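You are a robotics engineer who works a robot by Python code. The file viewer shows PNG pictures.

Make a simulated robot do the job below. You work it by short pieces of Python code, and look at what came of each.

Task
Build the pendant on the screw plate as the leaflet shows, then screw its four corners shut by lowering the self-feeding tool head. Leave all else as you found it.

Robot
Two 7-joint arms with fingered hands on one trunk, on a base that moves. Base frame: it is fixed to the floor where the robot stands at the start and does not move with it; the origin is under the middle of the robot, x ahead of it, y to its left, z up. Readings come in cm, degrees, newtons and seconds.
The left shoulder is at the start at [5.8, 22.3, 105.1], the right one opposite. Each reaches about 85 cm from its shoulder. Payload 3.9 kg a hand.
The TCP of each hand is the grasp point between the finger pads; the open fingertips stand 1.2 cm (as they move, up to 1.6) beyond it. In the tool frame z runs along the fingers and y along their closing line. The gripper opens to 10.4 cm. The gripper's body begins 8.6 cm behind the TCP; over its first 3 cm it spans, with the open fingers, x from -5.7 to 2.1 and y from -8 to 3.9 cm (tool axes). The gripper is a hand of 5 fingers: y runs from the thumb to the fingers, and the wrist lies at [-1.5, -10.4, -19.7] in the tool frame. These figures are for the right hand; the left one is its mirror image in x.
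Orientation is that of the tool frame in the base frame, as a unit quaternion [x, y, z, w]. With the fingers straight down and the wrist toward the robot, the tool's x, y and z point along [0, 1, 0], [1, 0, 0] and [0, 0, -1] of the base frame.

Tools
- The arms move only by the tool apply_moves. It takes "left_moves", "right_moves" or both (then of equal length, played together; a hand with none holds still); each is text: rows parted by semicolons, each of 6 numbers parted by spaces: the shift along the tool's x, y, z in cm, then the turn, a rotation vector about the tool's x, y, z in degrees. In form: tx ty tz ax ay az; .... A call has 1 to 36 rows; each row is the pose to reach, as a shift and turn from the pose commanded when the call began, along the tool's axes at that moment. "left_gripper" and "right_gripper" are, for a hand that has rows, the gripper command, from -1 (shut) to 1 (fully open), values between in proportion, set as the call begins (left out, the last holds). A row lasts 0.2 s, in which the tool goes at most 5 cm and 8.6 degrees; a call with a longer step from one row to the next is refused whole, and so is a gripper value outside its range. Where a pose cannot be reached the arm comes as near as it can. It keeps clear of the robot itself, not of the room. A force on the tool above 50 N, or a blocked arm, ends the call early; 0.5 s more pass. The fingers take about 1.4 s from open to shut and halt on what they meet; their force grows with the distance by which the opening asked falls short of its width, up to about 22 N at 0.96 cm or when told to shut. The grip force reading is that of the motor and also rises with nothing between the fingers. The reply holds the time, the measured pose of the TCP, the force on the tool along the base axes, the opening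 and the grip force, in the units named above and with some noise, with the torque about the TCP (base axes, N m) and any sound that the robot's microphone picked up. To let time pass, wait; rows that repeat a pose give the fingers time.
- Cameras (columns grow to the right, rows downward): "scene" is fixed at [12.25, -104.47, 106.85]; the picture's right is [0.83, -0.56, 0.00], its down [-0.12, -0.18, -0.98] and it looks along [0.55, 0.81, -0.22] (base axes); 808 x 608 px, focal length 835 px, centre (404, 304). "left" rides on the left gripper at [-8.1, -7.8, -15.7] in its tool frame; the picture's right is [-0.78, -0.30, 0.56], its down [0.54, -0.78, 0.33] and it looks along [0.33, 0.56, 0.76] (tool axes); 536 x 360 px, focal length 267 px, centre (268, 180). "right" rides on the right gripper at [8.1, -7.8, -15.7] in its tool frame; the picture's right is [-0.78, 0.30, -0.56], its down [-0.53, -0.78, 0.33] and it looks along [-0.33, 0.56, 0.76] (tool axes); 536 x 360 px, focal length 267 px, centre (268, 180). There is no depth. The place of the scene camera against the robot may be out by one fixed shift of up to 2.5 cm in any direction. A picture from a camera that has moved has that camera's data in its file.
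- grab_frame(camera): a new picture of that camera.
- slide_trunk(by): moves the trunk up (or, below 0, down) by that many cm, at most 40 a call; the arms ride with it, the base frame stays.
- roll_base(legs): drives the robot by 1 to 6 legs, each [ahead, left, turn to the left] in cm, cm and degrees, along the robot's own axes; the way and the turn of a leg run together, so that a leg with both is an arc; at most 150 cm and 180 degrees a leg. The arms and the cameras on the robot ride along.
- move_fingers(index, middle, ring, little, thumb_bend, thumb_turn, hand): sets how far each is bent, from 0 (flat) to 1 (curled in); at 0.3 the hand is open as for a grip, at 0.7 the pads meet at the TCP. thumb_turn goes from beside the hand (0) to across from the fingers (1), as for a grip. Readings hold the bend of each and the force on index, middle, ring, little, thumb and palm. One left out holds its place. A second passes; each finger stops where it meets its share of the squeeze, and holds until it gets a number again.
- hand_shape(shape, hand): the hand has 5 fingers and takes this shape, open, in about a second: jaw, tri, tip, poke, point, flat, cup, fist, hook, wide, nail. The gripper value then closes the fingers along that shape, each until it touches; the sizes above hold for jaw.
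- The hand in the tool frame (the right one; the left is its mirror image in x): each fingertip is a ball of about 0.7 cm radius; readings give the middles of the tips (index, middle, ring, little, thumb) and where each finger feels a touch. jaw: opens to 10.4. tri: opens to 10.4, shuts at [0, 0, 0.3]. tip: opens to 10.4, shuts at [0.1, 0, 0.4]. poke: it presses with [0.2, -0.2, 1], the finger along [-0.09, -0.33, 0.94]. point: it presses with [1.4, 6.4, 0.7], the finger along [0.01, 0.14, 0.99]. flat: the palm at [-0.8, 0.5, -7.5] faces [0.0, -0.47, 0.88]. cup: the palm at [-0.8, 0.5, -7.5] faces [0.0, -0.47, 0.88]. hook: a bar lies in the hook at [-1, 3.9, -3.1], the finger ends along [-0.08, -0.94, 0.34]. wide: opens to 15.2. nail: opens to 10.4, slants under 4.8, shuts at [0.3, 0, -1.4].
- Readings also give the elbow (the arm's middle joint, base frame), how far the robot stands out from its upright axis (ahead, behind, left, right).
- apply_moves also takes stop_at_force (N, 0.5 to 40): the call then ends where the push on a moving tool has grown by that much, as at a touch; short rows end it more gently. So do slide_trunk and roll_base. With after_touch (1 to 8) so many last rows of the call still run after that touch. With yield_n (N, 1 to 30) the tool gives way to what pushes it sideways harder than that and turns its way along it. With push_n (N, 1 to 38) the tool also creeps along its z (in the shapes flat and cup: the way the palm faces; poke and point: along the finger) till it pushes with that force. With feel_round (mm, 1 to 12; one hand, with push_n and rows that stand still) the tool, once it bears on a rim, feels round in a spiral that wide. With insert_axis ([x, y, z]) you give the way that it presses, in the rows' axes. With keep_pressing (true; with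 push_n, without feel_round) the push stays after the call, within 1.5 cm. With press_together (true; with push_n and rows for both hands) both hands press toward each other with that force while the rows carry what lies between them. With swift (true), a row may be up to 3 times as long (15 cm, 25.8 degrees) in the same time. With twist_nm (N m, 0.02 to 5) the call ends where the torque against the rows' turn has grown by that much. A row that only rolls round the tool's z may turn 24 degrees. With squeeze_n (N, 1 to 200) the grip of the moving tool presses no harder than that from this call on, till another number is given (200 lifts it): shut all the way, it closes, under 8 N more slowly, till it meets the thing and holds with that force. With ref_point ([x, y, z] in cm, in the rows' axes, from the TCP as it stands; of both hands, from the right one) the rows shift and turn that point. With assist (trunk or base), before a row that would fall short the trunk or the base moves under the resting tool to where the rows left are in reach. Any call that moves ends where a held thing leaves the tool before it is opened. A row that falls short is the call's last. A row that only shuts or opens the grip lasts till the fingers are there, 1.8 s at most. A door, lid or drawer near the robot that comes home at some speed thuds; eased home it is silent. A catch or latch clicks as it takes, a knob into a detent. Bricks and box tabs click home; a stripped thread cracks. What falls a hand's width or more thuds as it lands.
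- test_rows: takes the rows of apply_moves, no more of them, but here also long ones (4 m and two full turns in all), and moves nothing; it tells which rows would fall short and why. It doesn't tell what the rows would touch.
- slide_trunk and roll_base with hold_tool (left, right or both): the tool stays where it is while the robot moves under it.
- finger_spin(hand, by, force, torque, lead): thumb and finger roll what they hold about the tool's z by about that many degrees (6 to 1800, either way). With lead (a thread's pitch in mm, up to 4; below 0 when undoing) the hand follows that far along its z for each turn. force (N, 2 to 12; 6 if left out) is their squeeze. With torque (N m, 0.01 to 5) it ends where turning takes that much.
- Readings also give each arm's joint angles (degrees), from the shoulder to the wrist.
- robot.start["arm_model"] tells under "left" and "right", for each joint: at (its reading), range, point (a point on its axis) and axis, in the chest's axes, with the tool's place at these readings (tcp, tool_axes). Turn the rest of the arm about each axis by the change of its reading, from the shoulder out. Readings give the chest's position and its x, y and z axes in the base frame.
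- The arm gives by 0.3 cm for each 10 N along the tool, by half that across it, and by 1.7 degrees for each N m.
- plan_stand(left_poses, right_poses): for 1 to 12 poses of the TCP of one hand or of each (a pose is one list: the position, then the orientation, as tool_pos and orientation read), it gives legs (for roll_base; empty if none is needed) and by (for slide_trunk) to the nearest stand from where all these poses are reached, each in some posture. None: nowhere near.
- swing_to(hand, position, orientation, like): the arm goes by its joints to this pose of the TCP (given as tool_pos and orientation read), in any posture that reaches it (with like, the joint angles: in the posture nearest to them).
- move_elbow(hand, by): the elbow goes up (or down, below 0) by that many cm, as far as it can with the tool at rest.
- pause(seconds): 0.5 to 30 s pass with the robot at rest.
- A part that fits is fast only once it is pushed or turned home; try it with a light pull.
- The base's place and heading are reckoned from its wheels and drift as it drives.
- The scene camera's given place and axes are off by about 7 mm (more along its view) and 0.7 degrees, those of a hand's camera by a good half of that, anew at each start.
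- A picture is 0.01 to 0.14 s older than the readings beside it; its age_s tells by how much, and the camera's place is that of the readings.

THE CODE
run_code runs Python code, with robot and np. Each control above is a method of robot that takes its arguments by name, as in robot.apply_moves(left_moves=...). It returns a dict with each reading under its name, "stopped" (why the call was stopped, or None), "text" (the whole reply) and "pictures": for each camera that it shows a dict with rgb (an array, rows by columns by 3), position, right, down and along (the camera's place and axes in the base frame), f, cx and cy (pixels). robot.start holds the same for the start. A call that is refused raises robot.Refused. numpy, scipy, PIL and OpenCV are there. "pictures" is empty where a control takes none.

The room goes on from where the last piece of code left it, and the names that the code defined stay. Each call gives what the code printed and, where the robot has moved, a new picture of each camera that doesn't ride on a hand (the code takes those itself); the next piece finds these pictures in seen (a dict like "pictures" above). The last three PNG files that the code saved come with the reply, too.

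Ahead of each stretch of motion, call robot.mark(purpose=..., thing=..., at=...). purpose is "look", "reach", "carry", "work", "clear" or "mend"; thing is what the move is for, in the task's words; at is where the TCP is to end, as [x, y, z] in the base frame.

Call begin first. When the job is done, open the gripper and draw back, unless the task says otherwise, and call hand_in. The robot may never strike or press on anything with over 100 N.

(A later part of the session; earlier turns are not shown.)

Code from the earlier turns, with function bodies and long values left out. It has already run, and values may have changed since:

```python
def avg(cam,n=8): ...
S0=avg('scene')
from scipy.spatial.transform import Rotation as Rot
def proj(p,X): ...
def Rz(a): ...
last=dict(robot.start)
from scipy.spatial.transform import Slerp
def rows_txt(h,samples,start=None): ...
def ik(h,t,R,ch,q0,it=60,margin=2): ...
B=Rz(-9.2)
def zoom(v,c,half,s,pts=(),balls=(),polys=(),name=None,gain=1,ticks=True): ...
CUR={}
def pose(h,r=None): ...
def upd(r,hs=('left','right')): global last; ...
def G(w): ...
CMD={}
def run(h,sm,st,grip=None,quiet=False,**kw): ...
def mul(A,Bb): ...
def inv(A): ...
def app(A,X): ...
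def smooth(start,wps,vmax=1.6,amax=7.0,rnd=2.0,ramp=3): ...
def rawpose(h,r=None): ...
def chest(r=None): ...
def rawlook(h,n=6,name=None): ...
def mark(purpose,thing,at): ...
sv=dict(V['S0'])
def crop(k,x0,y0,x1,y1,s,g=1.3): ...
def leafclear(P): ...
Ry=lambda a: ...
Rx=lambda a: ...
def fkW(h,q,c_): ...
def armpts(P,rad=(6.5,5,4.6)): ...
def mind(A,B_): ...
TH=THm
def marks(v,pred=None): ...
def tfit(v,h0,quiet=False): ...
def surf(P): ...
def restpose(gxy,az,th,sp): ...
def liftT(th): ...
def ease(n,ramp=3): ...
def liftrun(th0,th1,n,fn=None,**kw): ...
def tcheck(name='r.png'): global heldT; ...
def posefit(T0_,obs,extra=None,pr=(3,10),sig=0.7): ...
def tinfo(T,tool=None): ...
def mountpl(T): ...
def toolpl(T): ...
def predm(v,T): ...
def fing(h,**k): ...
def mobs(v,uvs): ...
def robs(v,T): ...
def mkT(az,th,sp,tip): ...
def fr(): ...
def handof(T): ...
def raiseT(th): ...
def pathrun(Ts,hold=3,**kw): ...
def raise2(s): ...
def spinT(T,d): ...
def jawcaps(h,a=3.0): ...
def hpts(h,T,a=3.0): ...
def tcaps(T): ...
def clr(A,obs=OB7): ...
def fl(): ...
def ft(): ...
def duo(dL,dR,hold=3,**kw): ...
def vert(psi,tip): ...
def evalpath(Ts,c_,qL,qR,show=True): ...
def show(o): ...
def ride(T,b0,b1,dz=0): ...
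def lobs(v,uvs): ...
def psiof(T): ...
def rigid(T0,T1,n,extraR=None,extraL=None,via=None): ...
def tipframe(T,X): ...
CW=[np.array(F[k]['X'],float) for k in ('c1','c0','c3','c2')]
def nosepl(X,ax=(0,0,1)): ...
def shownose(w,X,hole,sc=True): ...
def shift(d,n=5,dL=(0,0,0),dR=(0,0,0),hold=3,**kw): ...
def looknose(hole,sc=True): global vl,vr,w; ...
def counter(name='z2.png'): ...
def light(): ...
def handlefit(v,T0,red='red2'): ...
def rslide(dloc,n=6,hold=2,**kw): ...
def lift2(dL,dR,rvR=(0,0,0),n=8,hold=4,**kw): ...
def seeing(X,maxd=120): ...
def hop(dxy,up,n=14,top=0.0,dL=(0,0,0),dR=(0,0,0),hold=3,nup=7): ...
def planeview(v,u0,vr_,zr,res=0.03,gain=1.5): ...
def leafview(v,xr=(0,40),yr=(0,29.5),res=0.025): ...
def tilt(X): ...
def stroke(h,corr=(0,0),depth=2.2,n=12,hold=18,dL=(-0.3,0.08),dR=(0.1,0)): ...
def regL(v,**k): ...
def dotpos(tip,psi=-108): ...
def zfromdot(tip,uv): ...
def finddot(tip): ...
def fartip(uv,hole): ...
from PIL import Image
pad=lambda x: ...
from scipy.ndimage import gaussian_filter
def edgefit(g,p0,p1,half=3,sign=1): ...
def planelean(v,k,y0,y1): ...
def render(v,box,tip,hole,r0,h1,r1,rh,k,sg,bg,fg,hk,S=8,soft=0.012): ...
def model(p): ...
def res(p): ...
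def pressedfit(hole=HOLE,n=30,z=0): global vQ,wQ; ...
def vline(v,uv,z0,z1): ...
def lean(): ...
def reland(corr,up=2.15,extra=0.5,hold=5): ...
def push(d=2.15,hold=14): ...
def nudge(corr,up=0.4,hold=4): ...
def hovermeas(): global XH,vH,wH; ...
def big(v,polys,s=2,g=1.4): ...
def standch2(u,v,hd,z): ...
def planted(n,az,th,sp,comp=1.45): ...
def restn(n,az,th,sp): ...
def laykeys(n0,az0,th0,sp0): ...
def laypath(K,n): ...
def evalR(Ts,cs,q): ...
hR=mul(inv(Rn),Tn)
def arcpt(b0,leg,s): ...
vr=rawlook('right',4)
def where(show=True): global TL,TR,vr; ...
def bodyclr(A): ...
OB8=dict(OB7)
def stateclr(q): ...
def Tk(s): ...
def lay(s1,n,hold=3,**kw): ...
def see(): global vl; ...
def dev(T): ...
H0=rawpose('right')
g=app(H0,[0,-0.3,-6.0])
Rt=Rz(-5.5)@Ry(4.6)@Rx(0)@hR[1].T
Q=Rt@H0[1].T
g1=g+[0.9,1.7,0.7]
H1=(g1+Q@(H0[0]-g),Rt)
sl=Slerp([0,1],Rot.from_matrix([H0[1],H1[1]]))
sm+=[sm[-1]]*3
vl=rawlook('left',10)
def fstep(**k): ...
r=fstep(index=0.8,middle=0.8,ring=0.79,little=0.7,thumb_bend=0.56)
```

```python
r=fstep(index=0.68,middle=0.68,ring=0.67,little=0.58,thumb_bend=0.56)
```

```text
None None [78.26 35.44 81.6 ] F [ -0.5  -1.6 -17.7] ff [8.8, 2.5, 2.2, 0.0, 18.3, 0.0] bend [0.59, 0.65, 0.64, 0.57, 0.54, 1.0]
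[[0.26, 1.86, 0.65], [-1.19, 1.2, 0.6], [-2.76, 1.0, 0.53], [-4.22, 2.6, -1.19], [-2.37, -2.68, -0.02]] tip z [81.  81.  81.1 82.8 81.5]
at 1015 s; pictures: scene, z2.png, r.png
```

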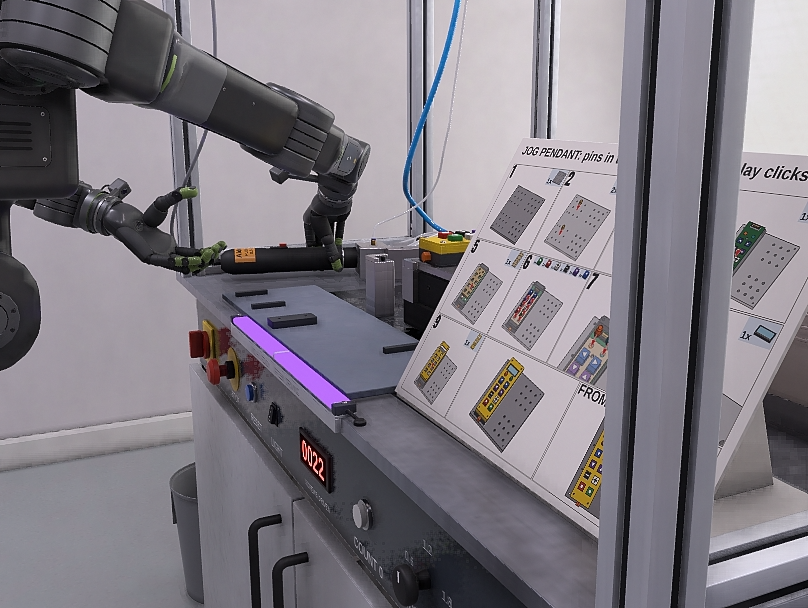

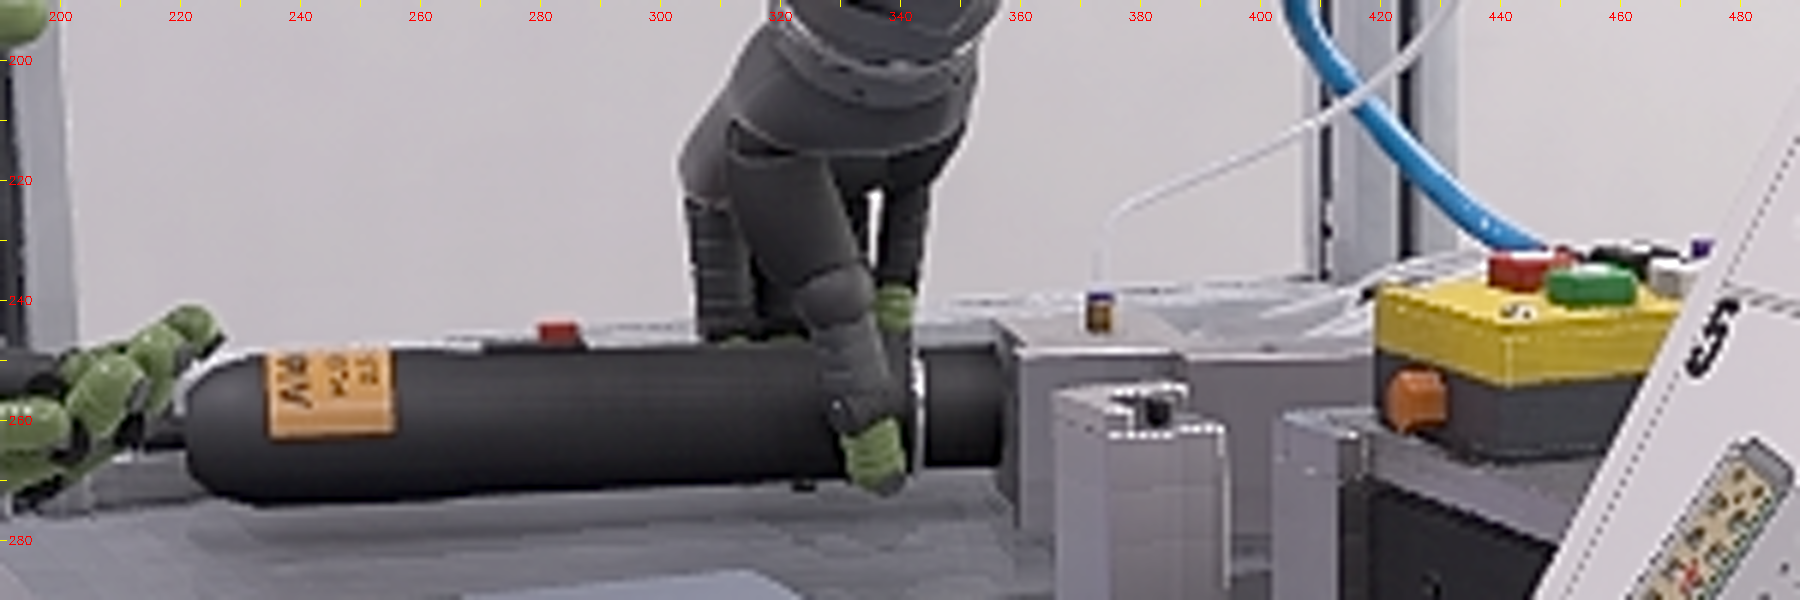

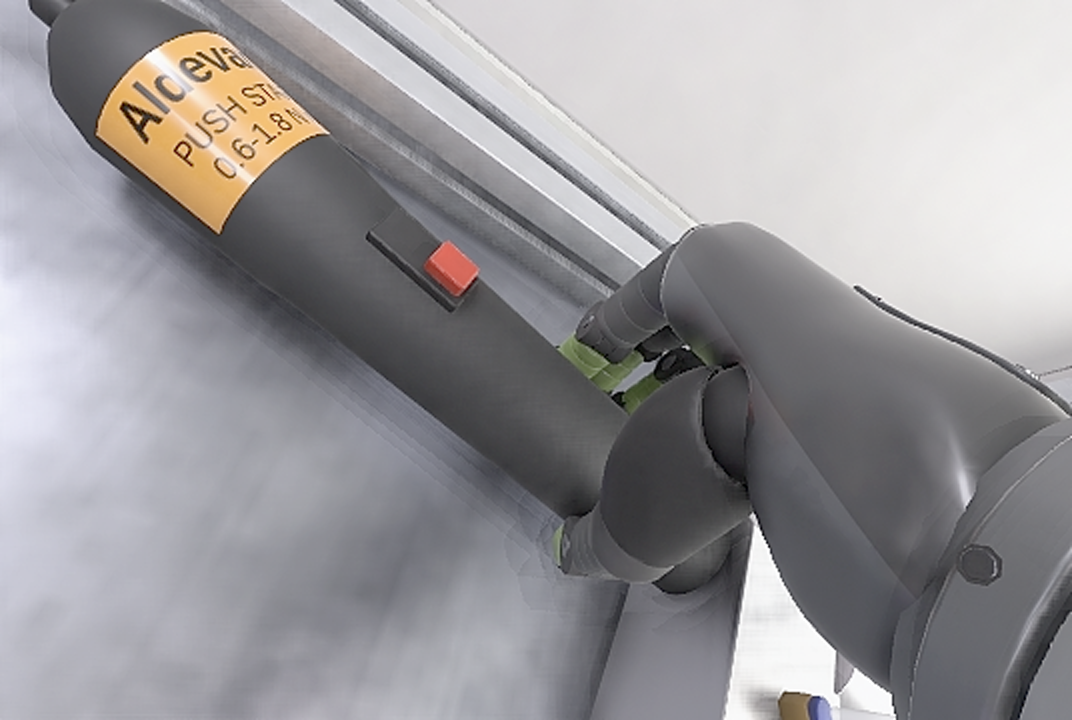

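```python
r=fstep(index=0.5,middle=0.5,ring=0.5,little=0.47,thumb_bend=0.38)
```

```text
None None [78.39 35.45 81.61] F [0.2 0.4 0.3] ff [0.1, 0.0, 0.0, 0.0, 0.0, 0.0] bend [0.49, 0.5, 0.5, 0.47, 0.39, 1.0]
[[0.62, 3.37, 0.41], [-1.04, 3.29, 0.45], [-2.73, 3.4, -0.03], [-4.28, 3.86, -1.15], [-3.19, -4.26, -0.34]] tip z [81.3 81.2 81.7 82.8 81.9]
at 1017 s; pictures: scene, z2.png, r.png
```

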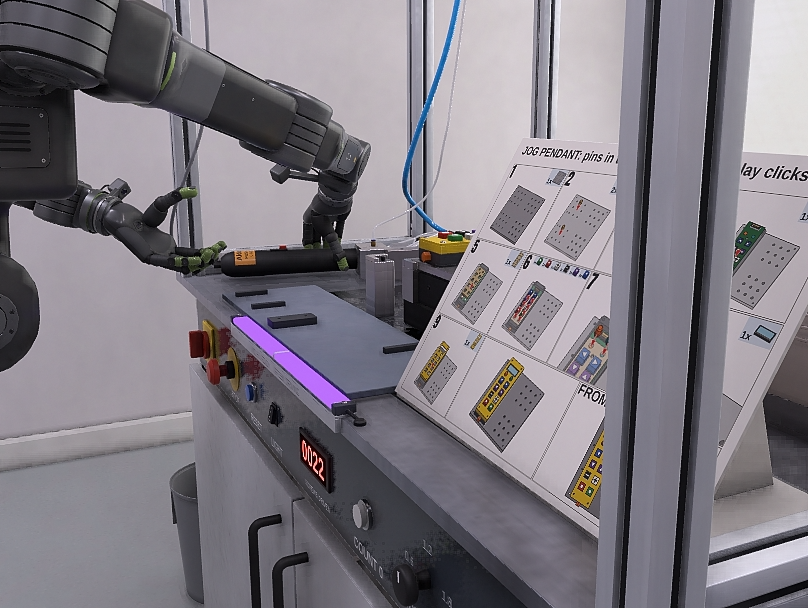

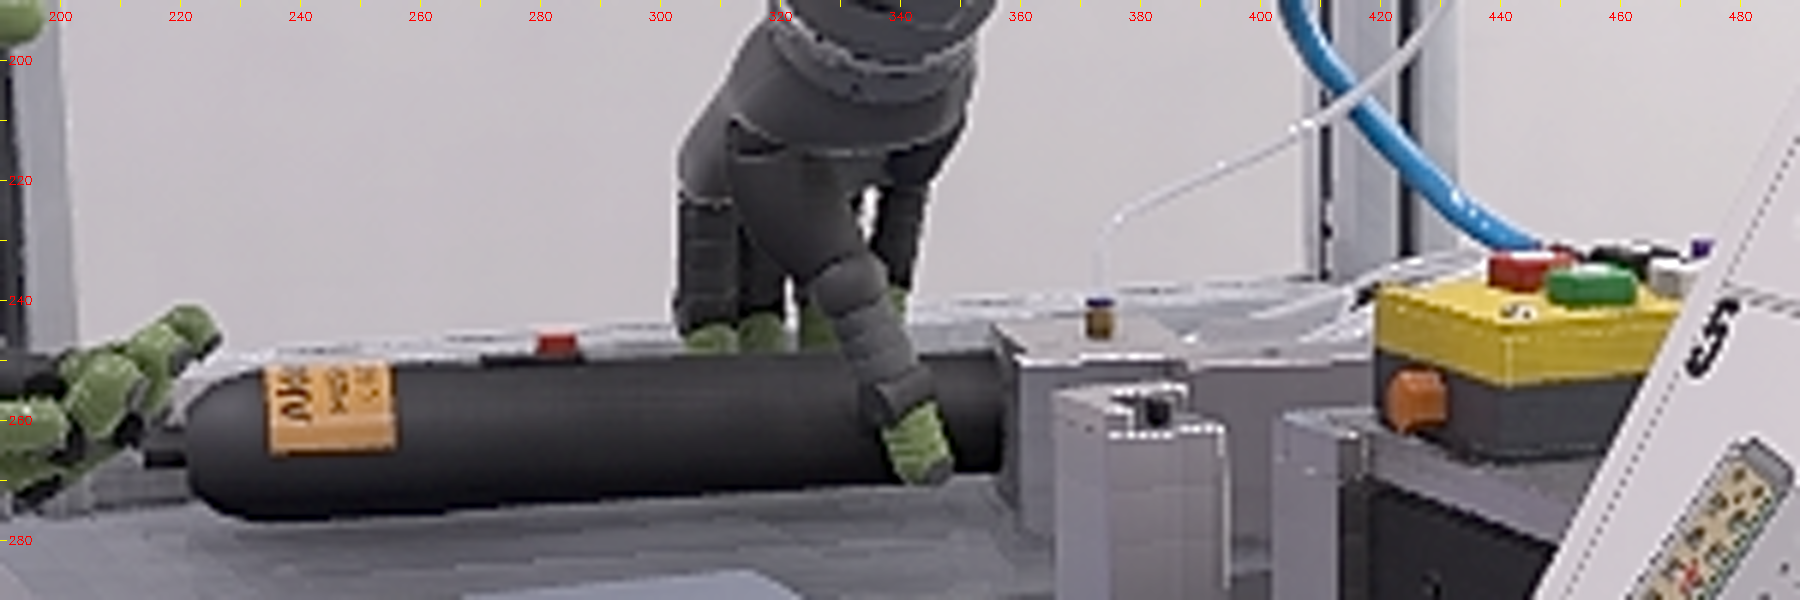

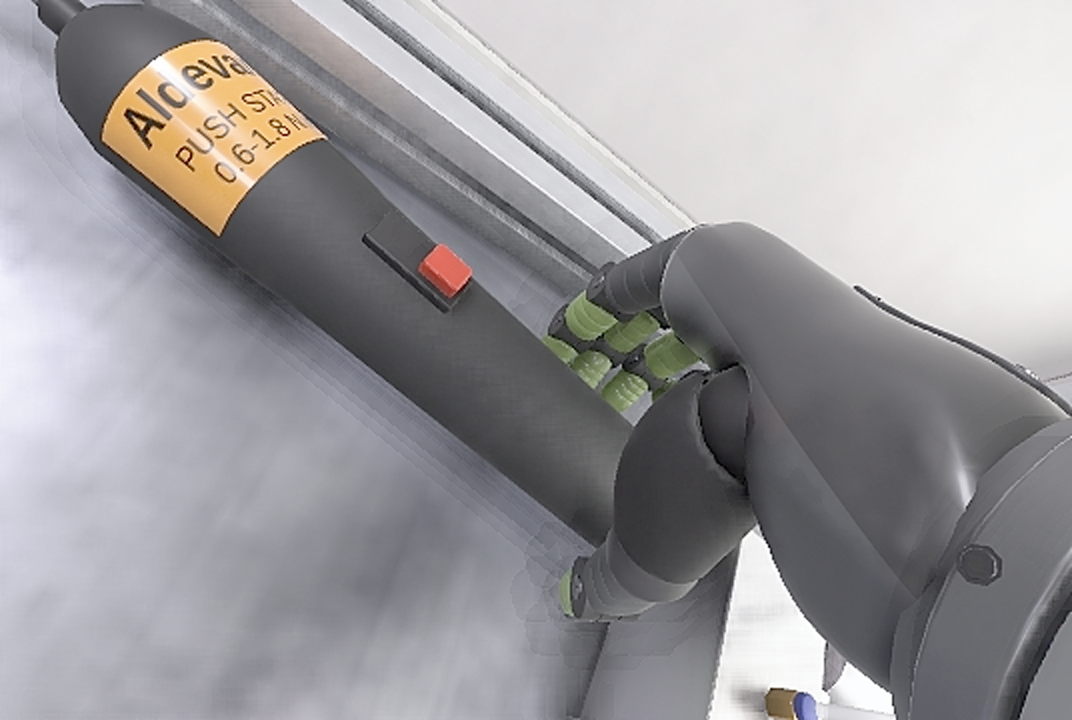

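```python
CUR.clear();st=pose('right');c_=chest();qR=np.array(last['right_joint angles'])
LH=np.r_[hpts('left',rawpose('left'),3.6),armpts(fkW('left',np.array(last['left_joint angles']),c_)[2])]
R1=Rz(-30)@st[1];R2=Rz(-58)@st[1];Rf=Rot.from_rotvec(-25*R2[:,0],degrees=True).as_matrix()@R2
print(np.round(Rf,2))
if Rf[0,2]<0: Rf=Rot.from_rotvec(25*R2[:,0],degrees=True).as_matrix()@R2
wps=[(st[0]+[0,-0.2,7],st[1]),(np.array([76,27,97.]),Rz(-10)@st[1]),(np.array([72,10,103.]),R1),(np.array([66,-6,104.]),Rf)]
sm=smooth(st,wps,vmax=3.0,amax=7.0,rnd=2.0,ramp=4);print(len(sm));qq=qR.copy()
for i,(p_,Q_) in enumerate(sm):
    qq,e,P=ik('right',p_,Q_,c_,qq);A=np.r_[hpts('right',(p_,Q_),4.5),armpts(P)]
    if i%3==2 or i==len(sm)-1: print(np.round(p_),round(e,1),np.round(qq),min(clr(A,OB8).items(),key=lambda x:x[1]),'left',mind(A,LH),'leaf',min(leafclear(P)),np.round(P[3]))
print(robot.test_rows(right_moves=rows_txt('right',sm,st))['text'][:200])
```

```text
[[-0.48  0.79  0.38]
 [ 0.88  0.43  0.21]
 [ 0.    0.44 -0.9 ]]
22
[78. 35. 86.] 0.0 [ 78.  -3. -77.  37.  89. -53. -32.] ('panel', 2.3) left 15.2 leaf 32.1 [ 64.  -1. 108.]
[77. 31. 93.] 0.0 [ 84.  11. -80.  63.  84. -56.  -9.] ('panel', 6.5) left 16.2 leaf 25.5 [ 67.  -8. 111.]
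[75. 25. 98.] 0.0 [ 88.  25. -81.  86.  79. -60.  11.] ('panel', 13.1) left 17.0 leaf 19.3 [ 69. -16. 114.]
[ 74.  17. 101.] 0.0 [ 91.  38. -80. 104.  74. -65.  28.] ('post2', 13.9) left 17.6 leaf 15.0 [ 68. -24. 115.]
[ 72.   9. 103.] 0.0 [ 93.  52. -78. 121.  71. -69.  41.] ('post2', 13.7) left 20.0 leaf 15.2 [ 66. -31. 117.]
[ 69.   1. 104.] 1.0 [ 99.  71. -85. 142.  56. -67.  61.] ('pend', 13.4) left 23.2 leaf 20.6 [ 59. -40. 117.]
[ 66.  -5. 104.] 6.2 [ 159.   84. -145.  142.   64.  -54.   57.] ('pend', 13.1) left 26.1 leaf 24.9 [ 52. -46. 119.]
[ 66.  -6. 104.] 6.7 [ 160.   88. -145.  142.   66.  -56.   54.] ('pend', 13.3) left 26.5 leaf 24.5 [ 51. -46. 117.]
right hand would fall short: row 19, 20, 21, 22 (row 19: joint 4 at its end (1 is at the shoulder); short by 2.8 cm and 6.0 degrees; the last pose is in reach with the trunk moved by -20.0 cm; with as
at 1017 s; pictures: scene
```

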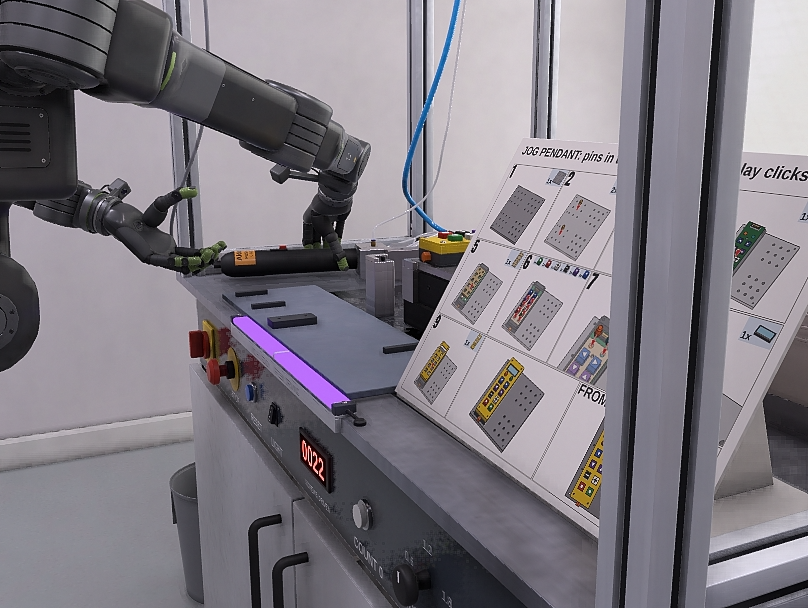

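```python
camR=mul(inv(vr['tool']),(vr['position'],np.c_[vr['right'],vr['down'],vr['along']]))
def fakeview(T):
    C=mul(T,camR);return dict(position=C[0],right=C[1][:,0],down=C[1][:,1],along=C[1][:,2],f=vr['f'],cx=vr['cx'],cy=vr['cy'])
for P_,yaw,pit in (((72,9,103),-30,0),((73,8,103),-60,0),((74,6,103),-60,15),((75,6,103),-75,20),((74,8,104),-45,15)):
    R2=Rz(yaw)@st[1];Rf=Rot.from_rotvec(-pit*R2[:,0],degrees=True).as_matrix()@R2
    wps=[(st[0]+[0,-0.3,7],st[1]),(np.array([76.5,26,97.]),Rz(yaw/4)@st[1]),(np.array(P_,float),Rf)];sm=smooth(st,wps,vmax=3.0,amax=7.0,rnd=2.0,ramp=4);qq=qR.copy();em=0;lf=99
    for p_,Q_ in sm: qq,e,P=ik('right',p_,Q_,c_,qq);em=max(em,e);lf=min(lf,min(leafclear(P)))
    fv=fakeview(sm[-1]);print(P_,yaw,pit,len(sm),round(em,1),np.round(qq),np.round(P[3]),lf,'pendant',np.round(proj(fv,np.array(CW))).tolist(),'tool',np.round(proj(fv,app(TH,[[0,0,0],[-17,-15,0],[-40,0,0]]))).tolist())
```

```text
(72, 9, 103) -30 0 16 0.0 [ 93.  51. -77. 118.  75. -70.  36.] [ 66. -31. 116.] 14.2 pendant [[290.0, 403.0], [300.0, 462.0], [392.0, 388.0], [381.0, 348.0]] tool [[372.0, 156.0], [335.0, 201.0], [237.0, 106.0]]
(73, 8, 103) -60 0 16 0.0 [ 97.  46. -82. 121.  62. -86.  71.] [ 67. -28. 118.] 15.5 pendant [[319.0, 322.0], [340.0, 353.0], [384.0, 265.0], [368.0, 241.0]] tool [[303.0, 64.0], [286.0, 128.0], [144.0, 69.0]]
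(74, 6, 103) -60 15 17 0.0 [ 91.  54. -80. 132.  43. -82.  76.] [ 65. -32. 115.] 13.8 pendant [[305.0, 342.0], [333.0, 377.0], [361.0, 280.0], [342.0, 256.0]] tool [[259.0, 105.0], [249.0, 159.0], [102.0, 101.0]]
(75, 6, 103) -75 20 18 0.0 [ 91.  47. -84. 132.  34. -98.  91.] [ 67. -28. 116.] 14.0 pendant [[305.0, 325.0], [334.0, 347.0], [337.0, 249.0], [317.0, 232.0]] tool [[201.0, 89.0], [204.0, 150.0], [15.0, 113.0]]
(74, 8, 104) -45 15 16 0.0 [ 89.  57. -77. 129.  51. -68.  59.] [ 64. -33. 115.] 13.6 pendant [[300.0, 402.0], [326.0, 454.0], [378.0, 347.0], [359.0, 315.0]] tool [[298.0, 149.0], [279.0, 197.0], [156.0, 126.0]]
at 1017 s; pictures: none, as the robot has not moved
```

```python
R2=Rz(-30)@st[1]
wps=[(st[0]+[0,-0.5,7],st[1]),(np.array([76.5,26,97.]),Rz(-8)@st[1]),(np.array([72,9,103.]),R2)];sm=smooth(st,wps,vmax=3.0,amax=7.0,rnd=2.0,ramp=4)
t=robot.test_rows(right_moves=rows_txt('right',sm,st))['text'];print(t[:60])
assert 'every row is in reach' in t
mark('clear','tool head: right hand draws back',(72,9,103))
r=run('right',sm+[sm[-1]],st,grip=G(8.4))
vr=rawlook('right',12);vl=rawlook('left',8);sv['rgb']=avg('scene',10)['rgb']
Image.fromarray(big(vr,toolpl(TH),3)).save('r.png');Image.fromarray(big(vl,toolpl(TH),3)).save('l.png')
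Image.fromarray(np.vstack([crop(sv,190,190,490,290,6,g=1.4),crop(S0,190,190,490,290,6,g=1.4)])).save('z2.png')
```

```text
every row is in reach
right fingertips at the last pose, as 
right t=1021.2 [ 72.32   9.08 102.99] ypr [57.02  1.03  0.52] F [-0.26 -0.25  0.3 ] T [0.01 0.01 0.  ] w 8.21 g 0.0 ff [0.0, 0.0, 0.1, 0.1, 0.0, 0.0] q [94.9, 50.9, -79.1, 117.0, 76.0, -68.5, 35.6] elb [ 65.34 -30.28 116.94]
at 1021 s; pictures: scene, r.png, l.png, z2.png
```

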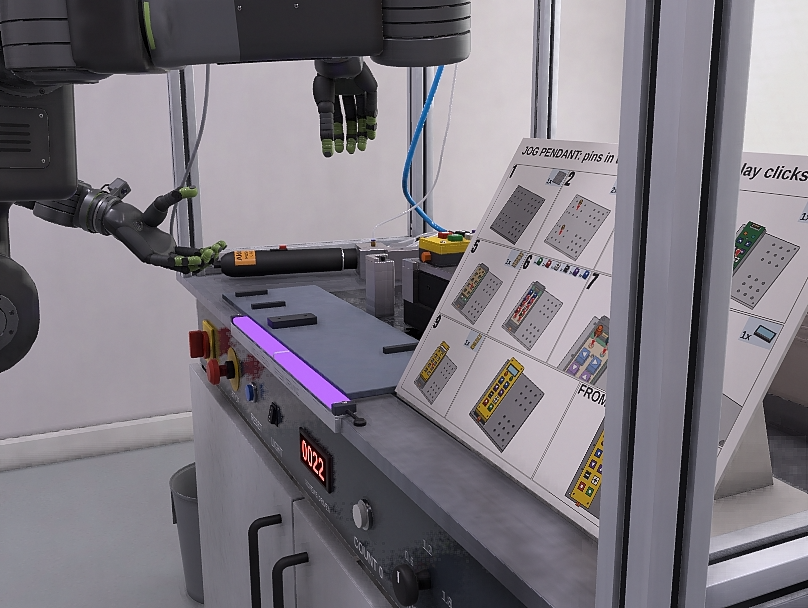

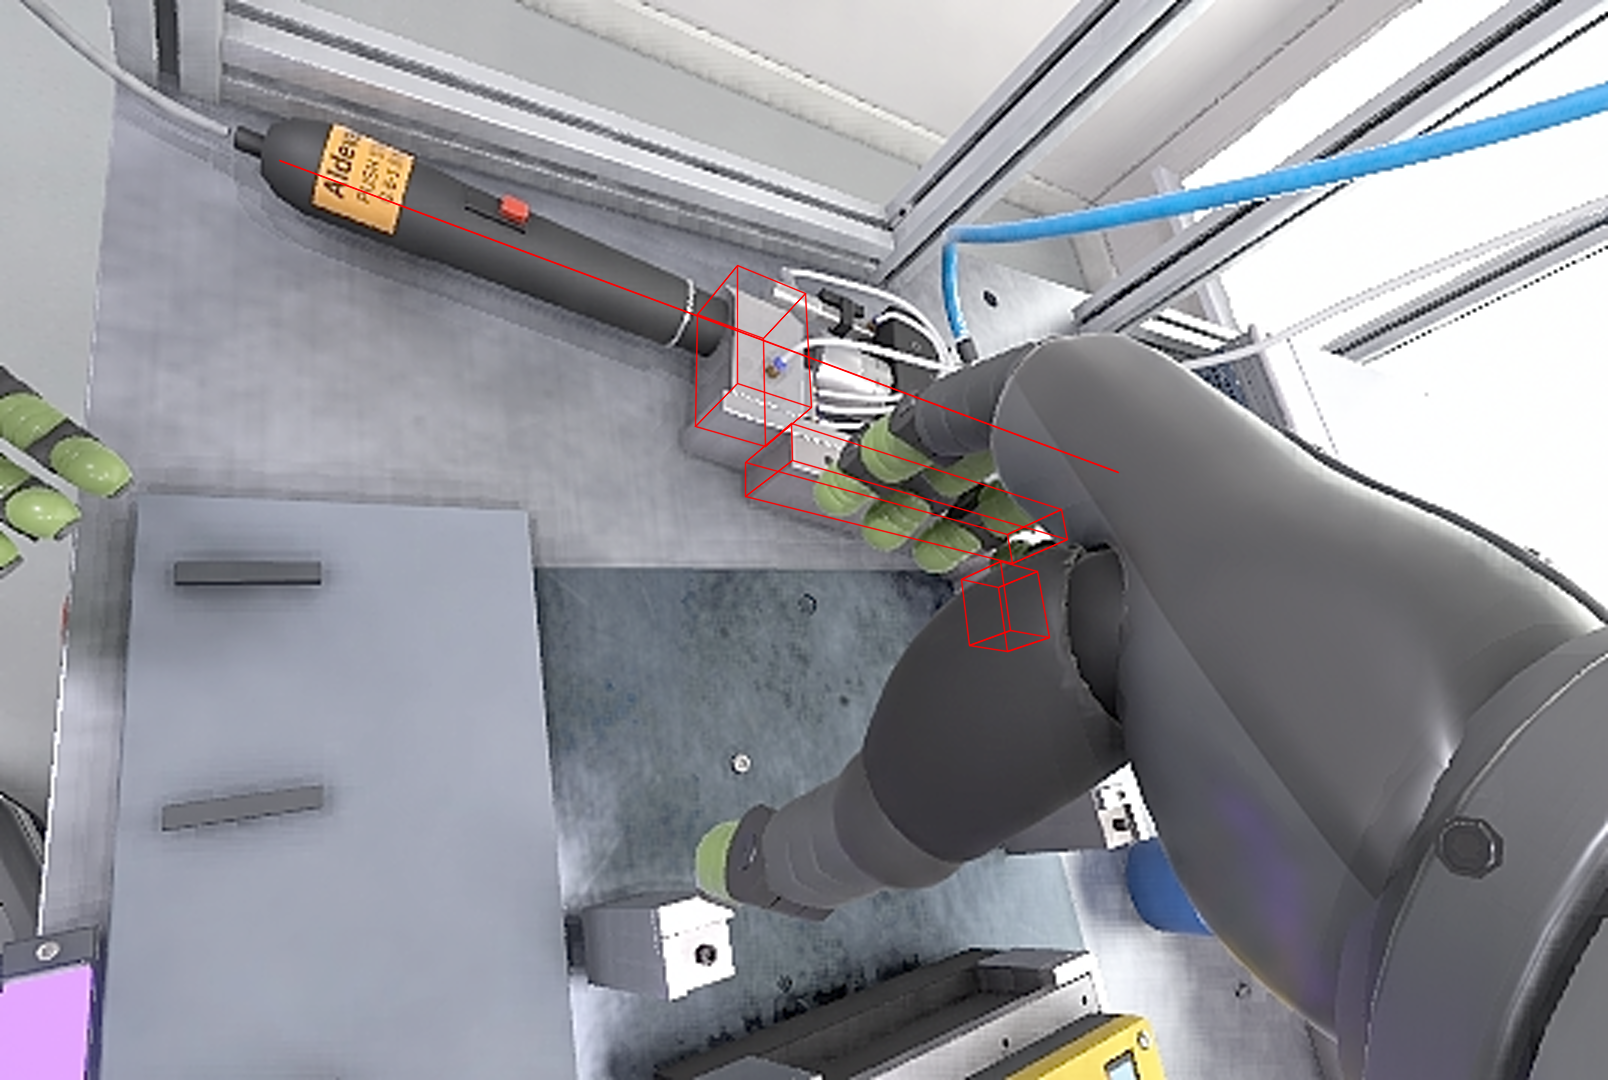

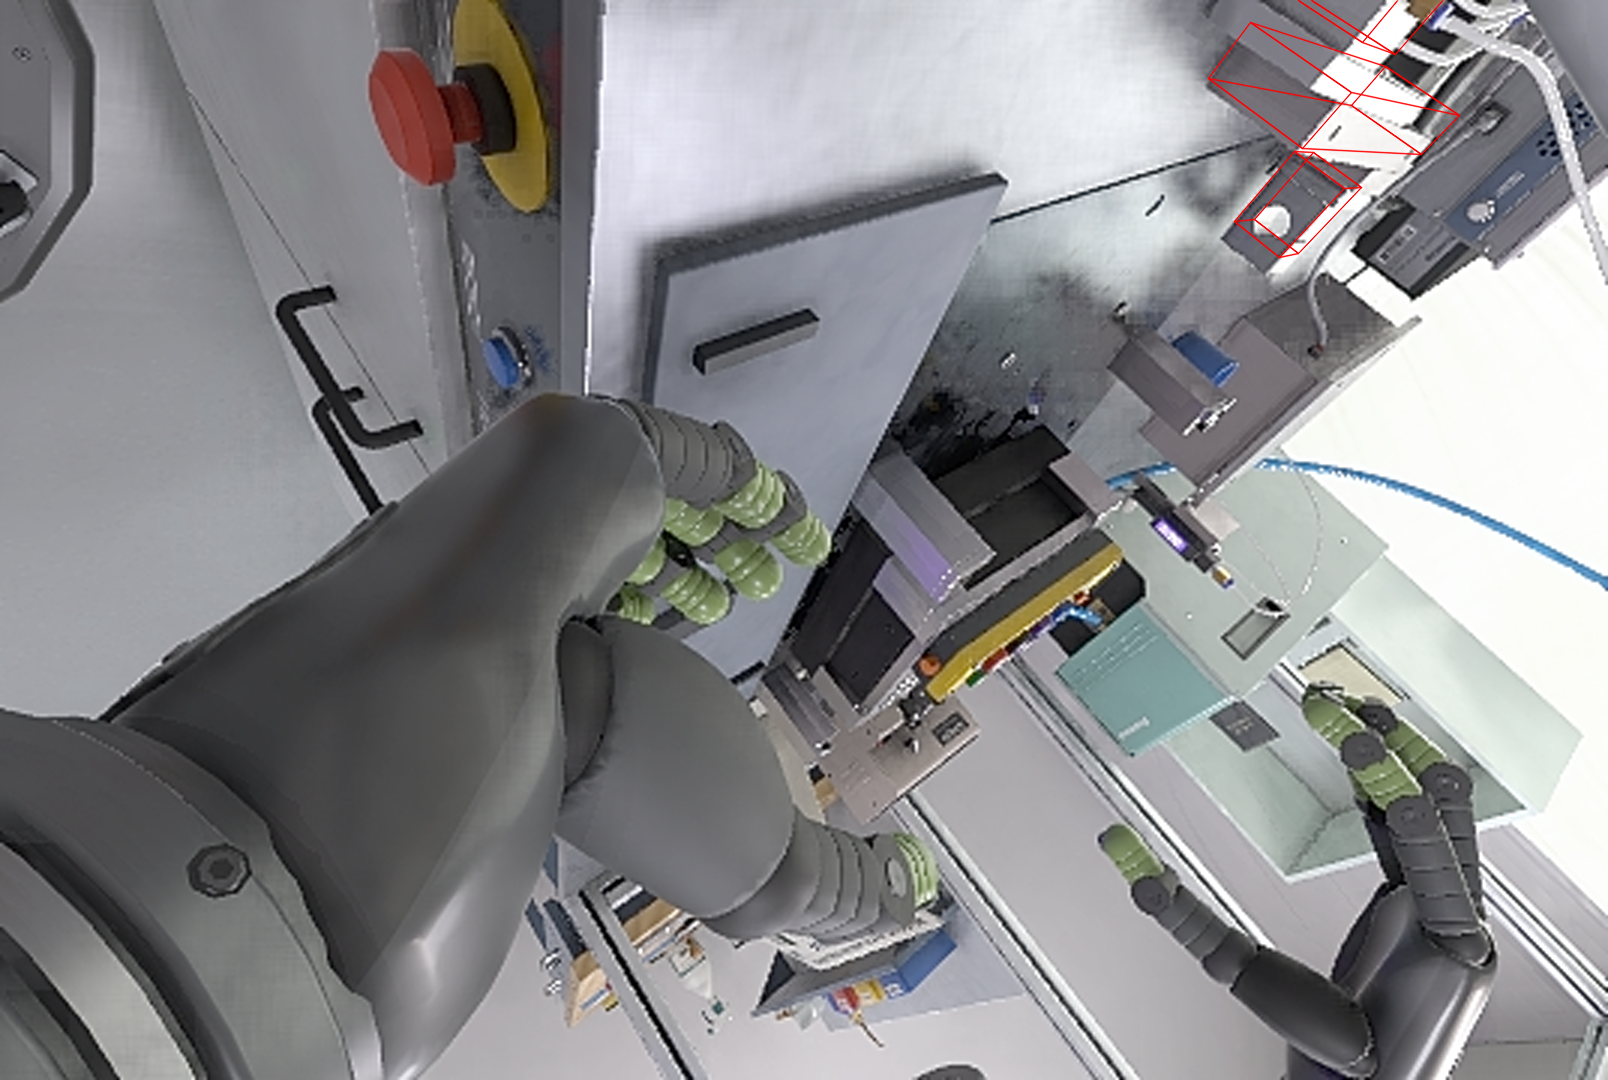

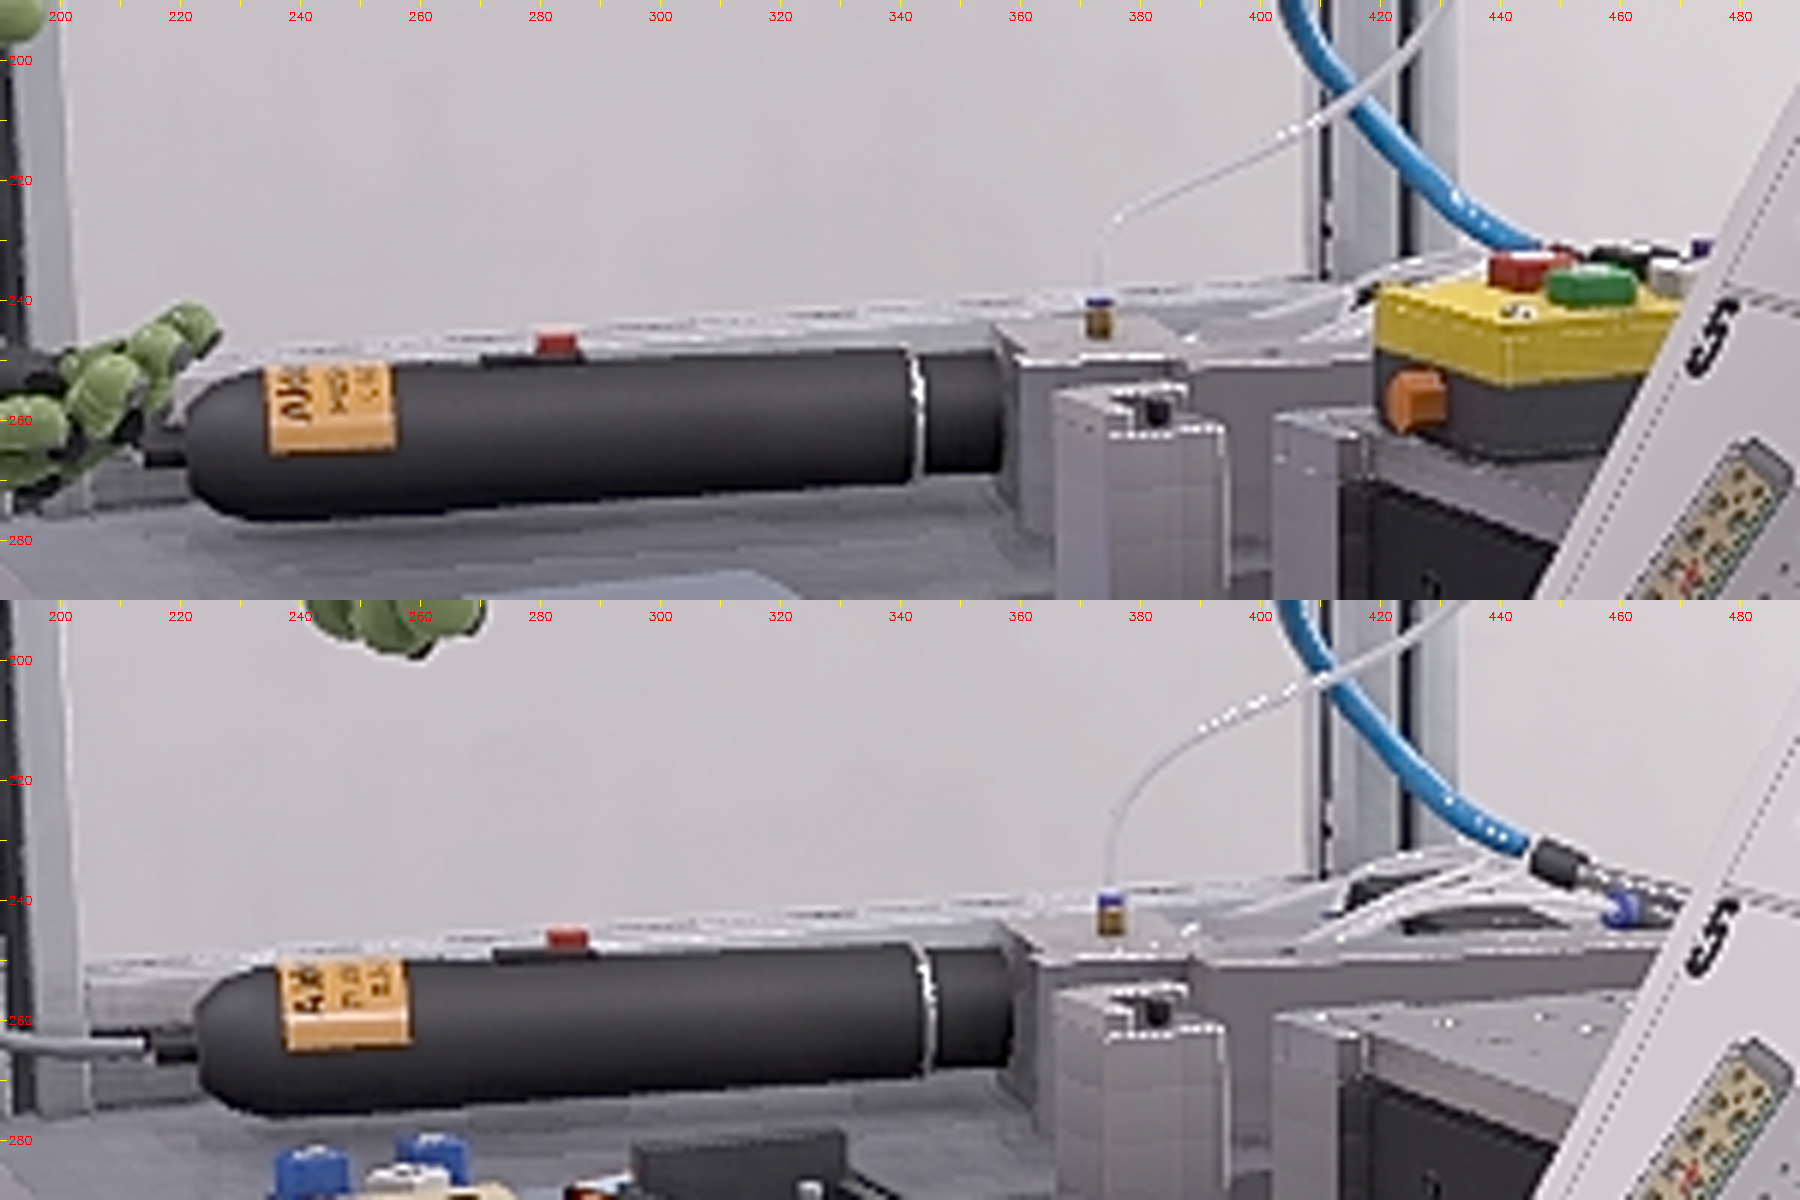

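```python
a=sv['rgb'].astype(float);b=S0['rgb'].astype(float);k_=np.median(a[300:,:]/np.maximum(b[300:,:],1),axis=(0,1));d=np.abs(gaussian_filter(a/k_,(1,1,0))-gaussian_filter(b,(1,1,0))).max(2)
Image.fromarray(np.hstack([b.astype(np.uint8),np.repeat(np.clip(d*5,0,255).astype(np.uint8)[...,None],3,2)])).save('z.png')
print({h:(last[h+'_grip_width'],last[h+'_finger forces'],last[h+'_contact_force']) for h in ('left','right')})
```

```text
{'left': (7.11, [0.0, 0.1, 0.0, 0.1, 0.1, 0.1], [0.2, 0.6, 0.3]), 'right': (8.21, [0.0, 0.0, 0.1, 0.1, 0.0, 0.0], [-0.3, -0.2, 0.3])}
at 1021 s; pictures: z.png
```

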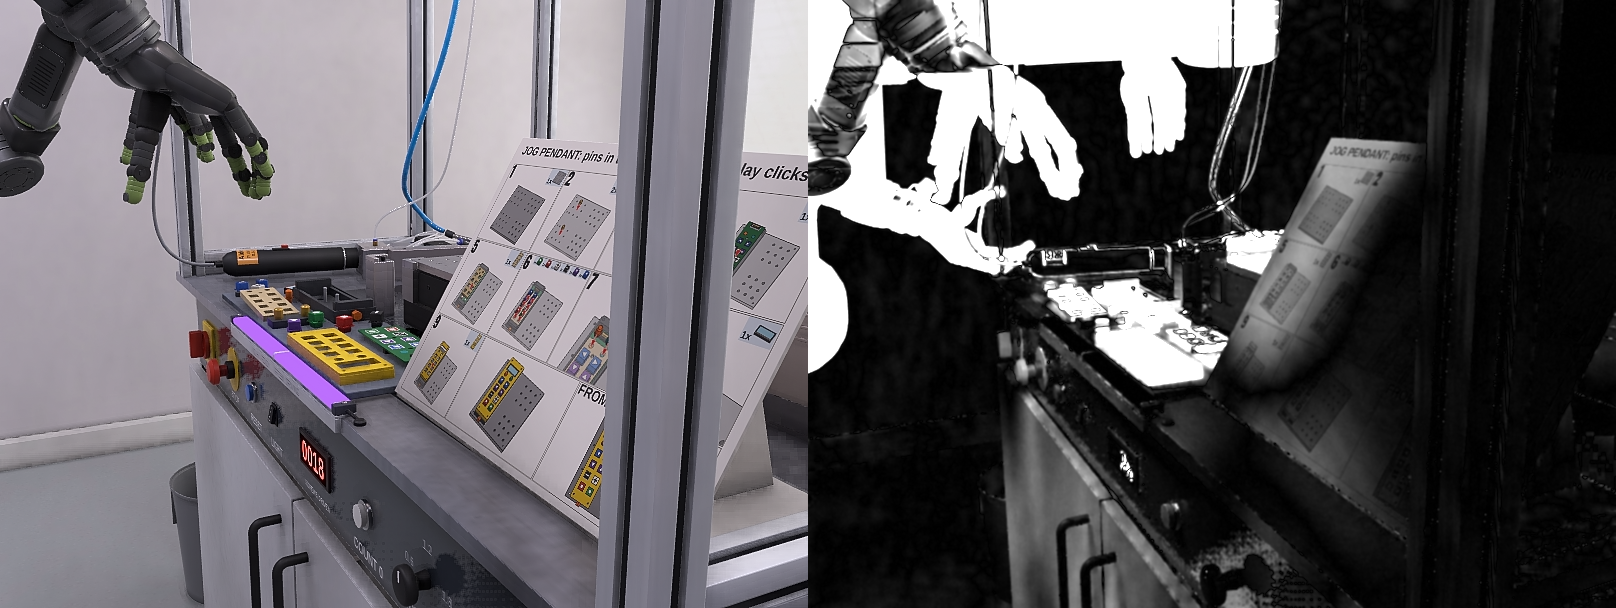

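Request:
hand_in()

```text
Handed in.
```

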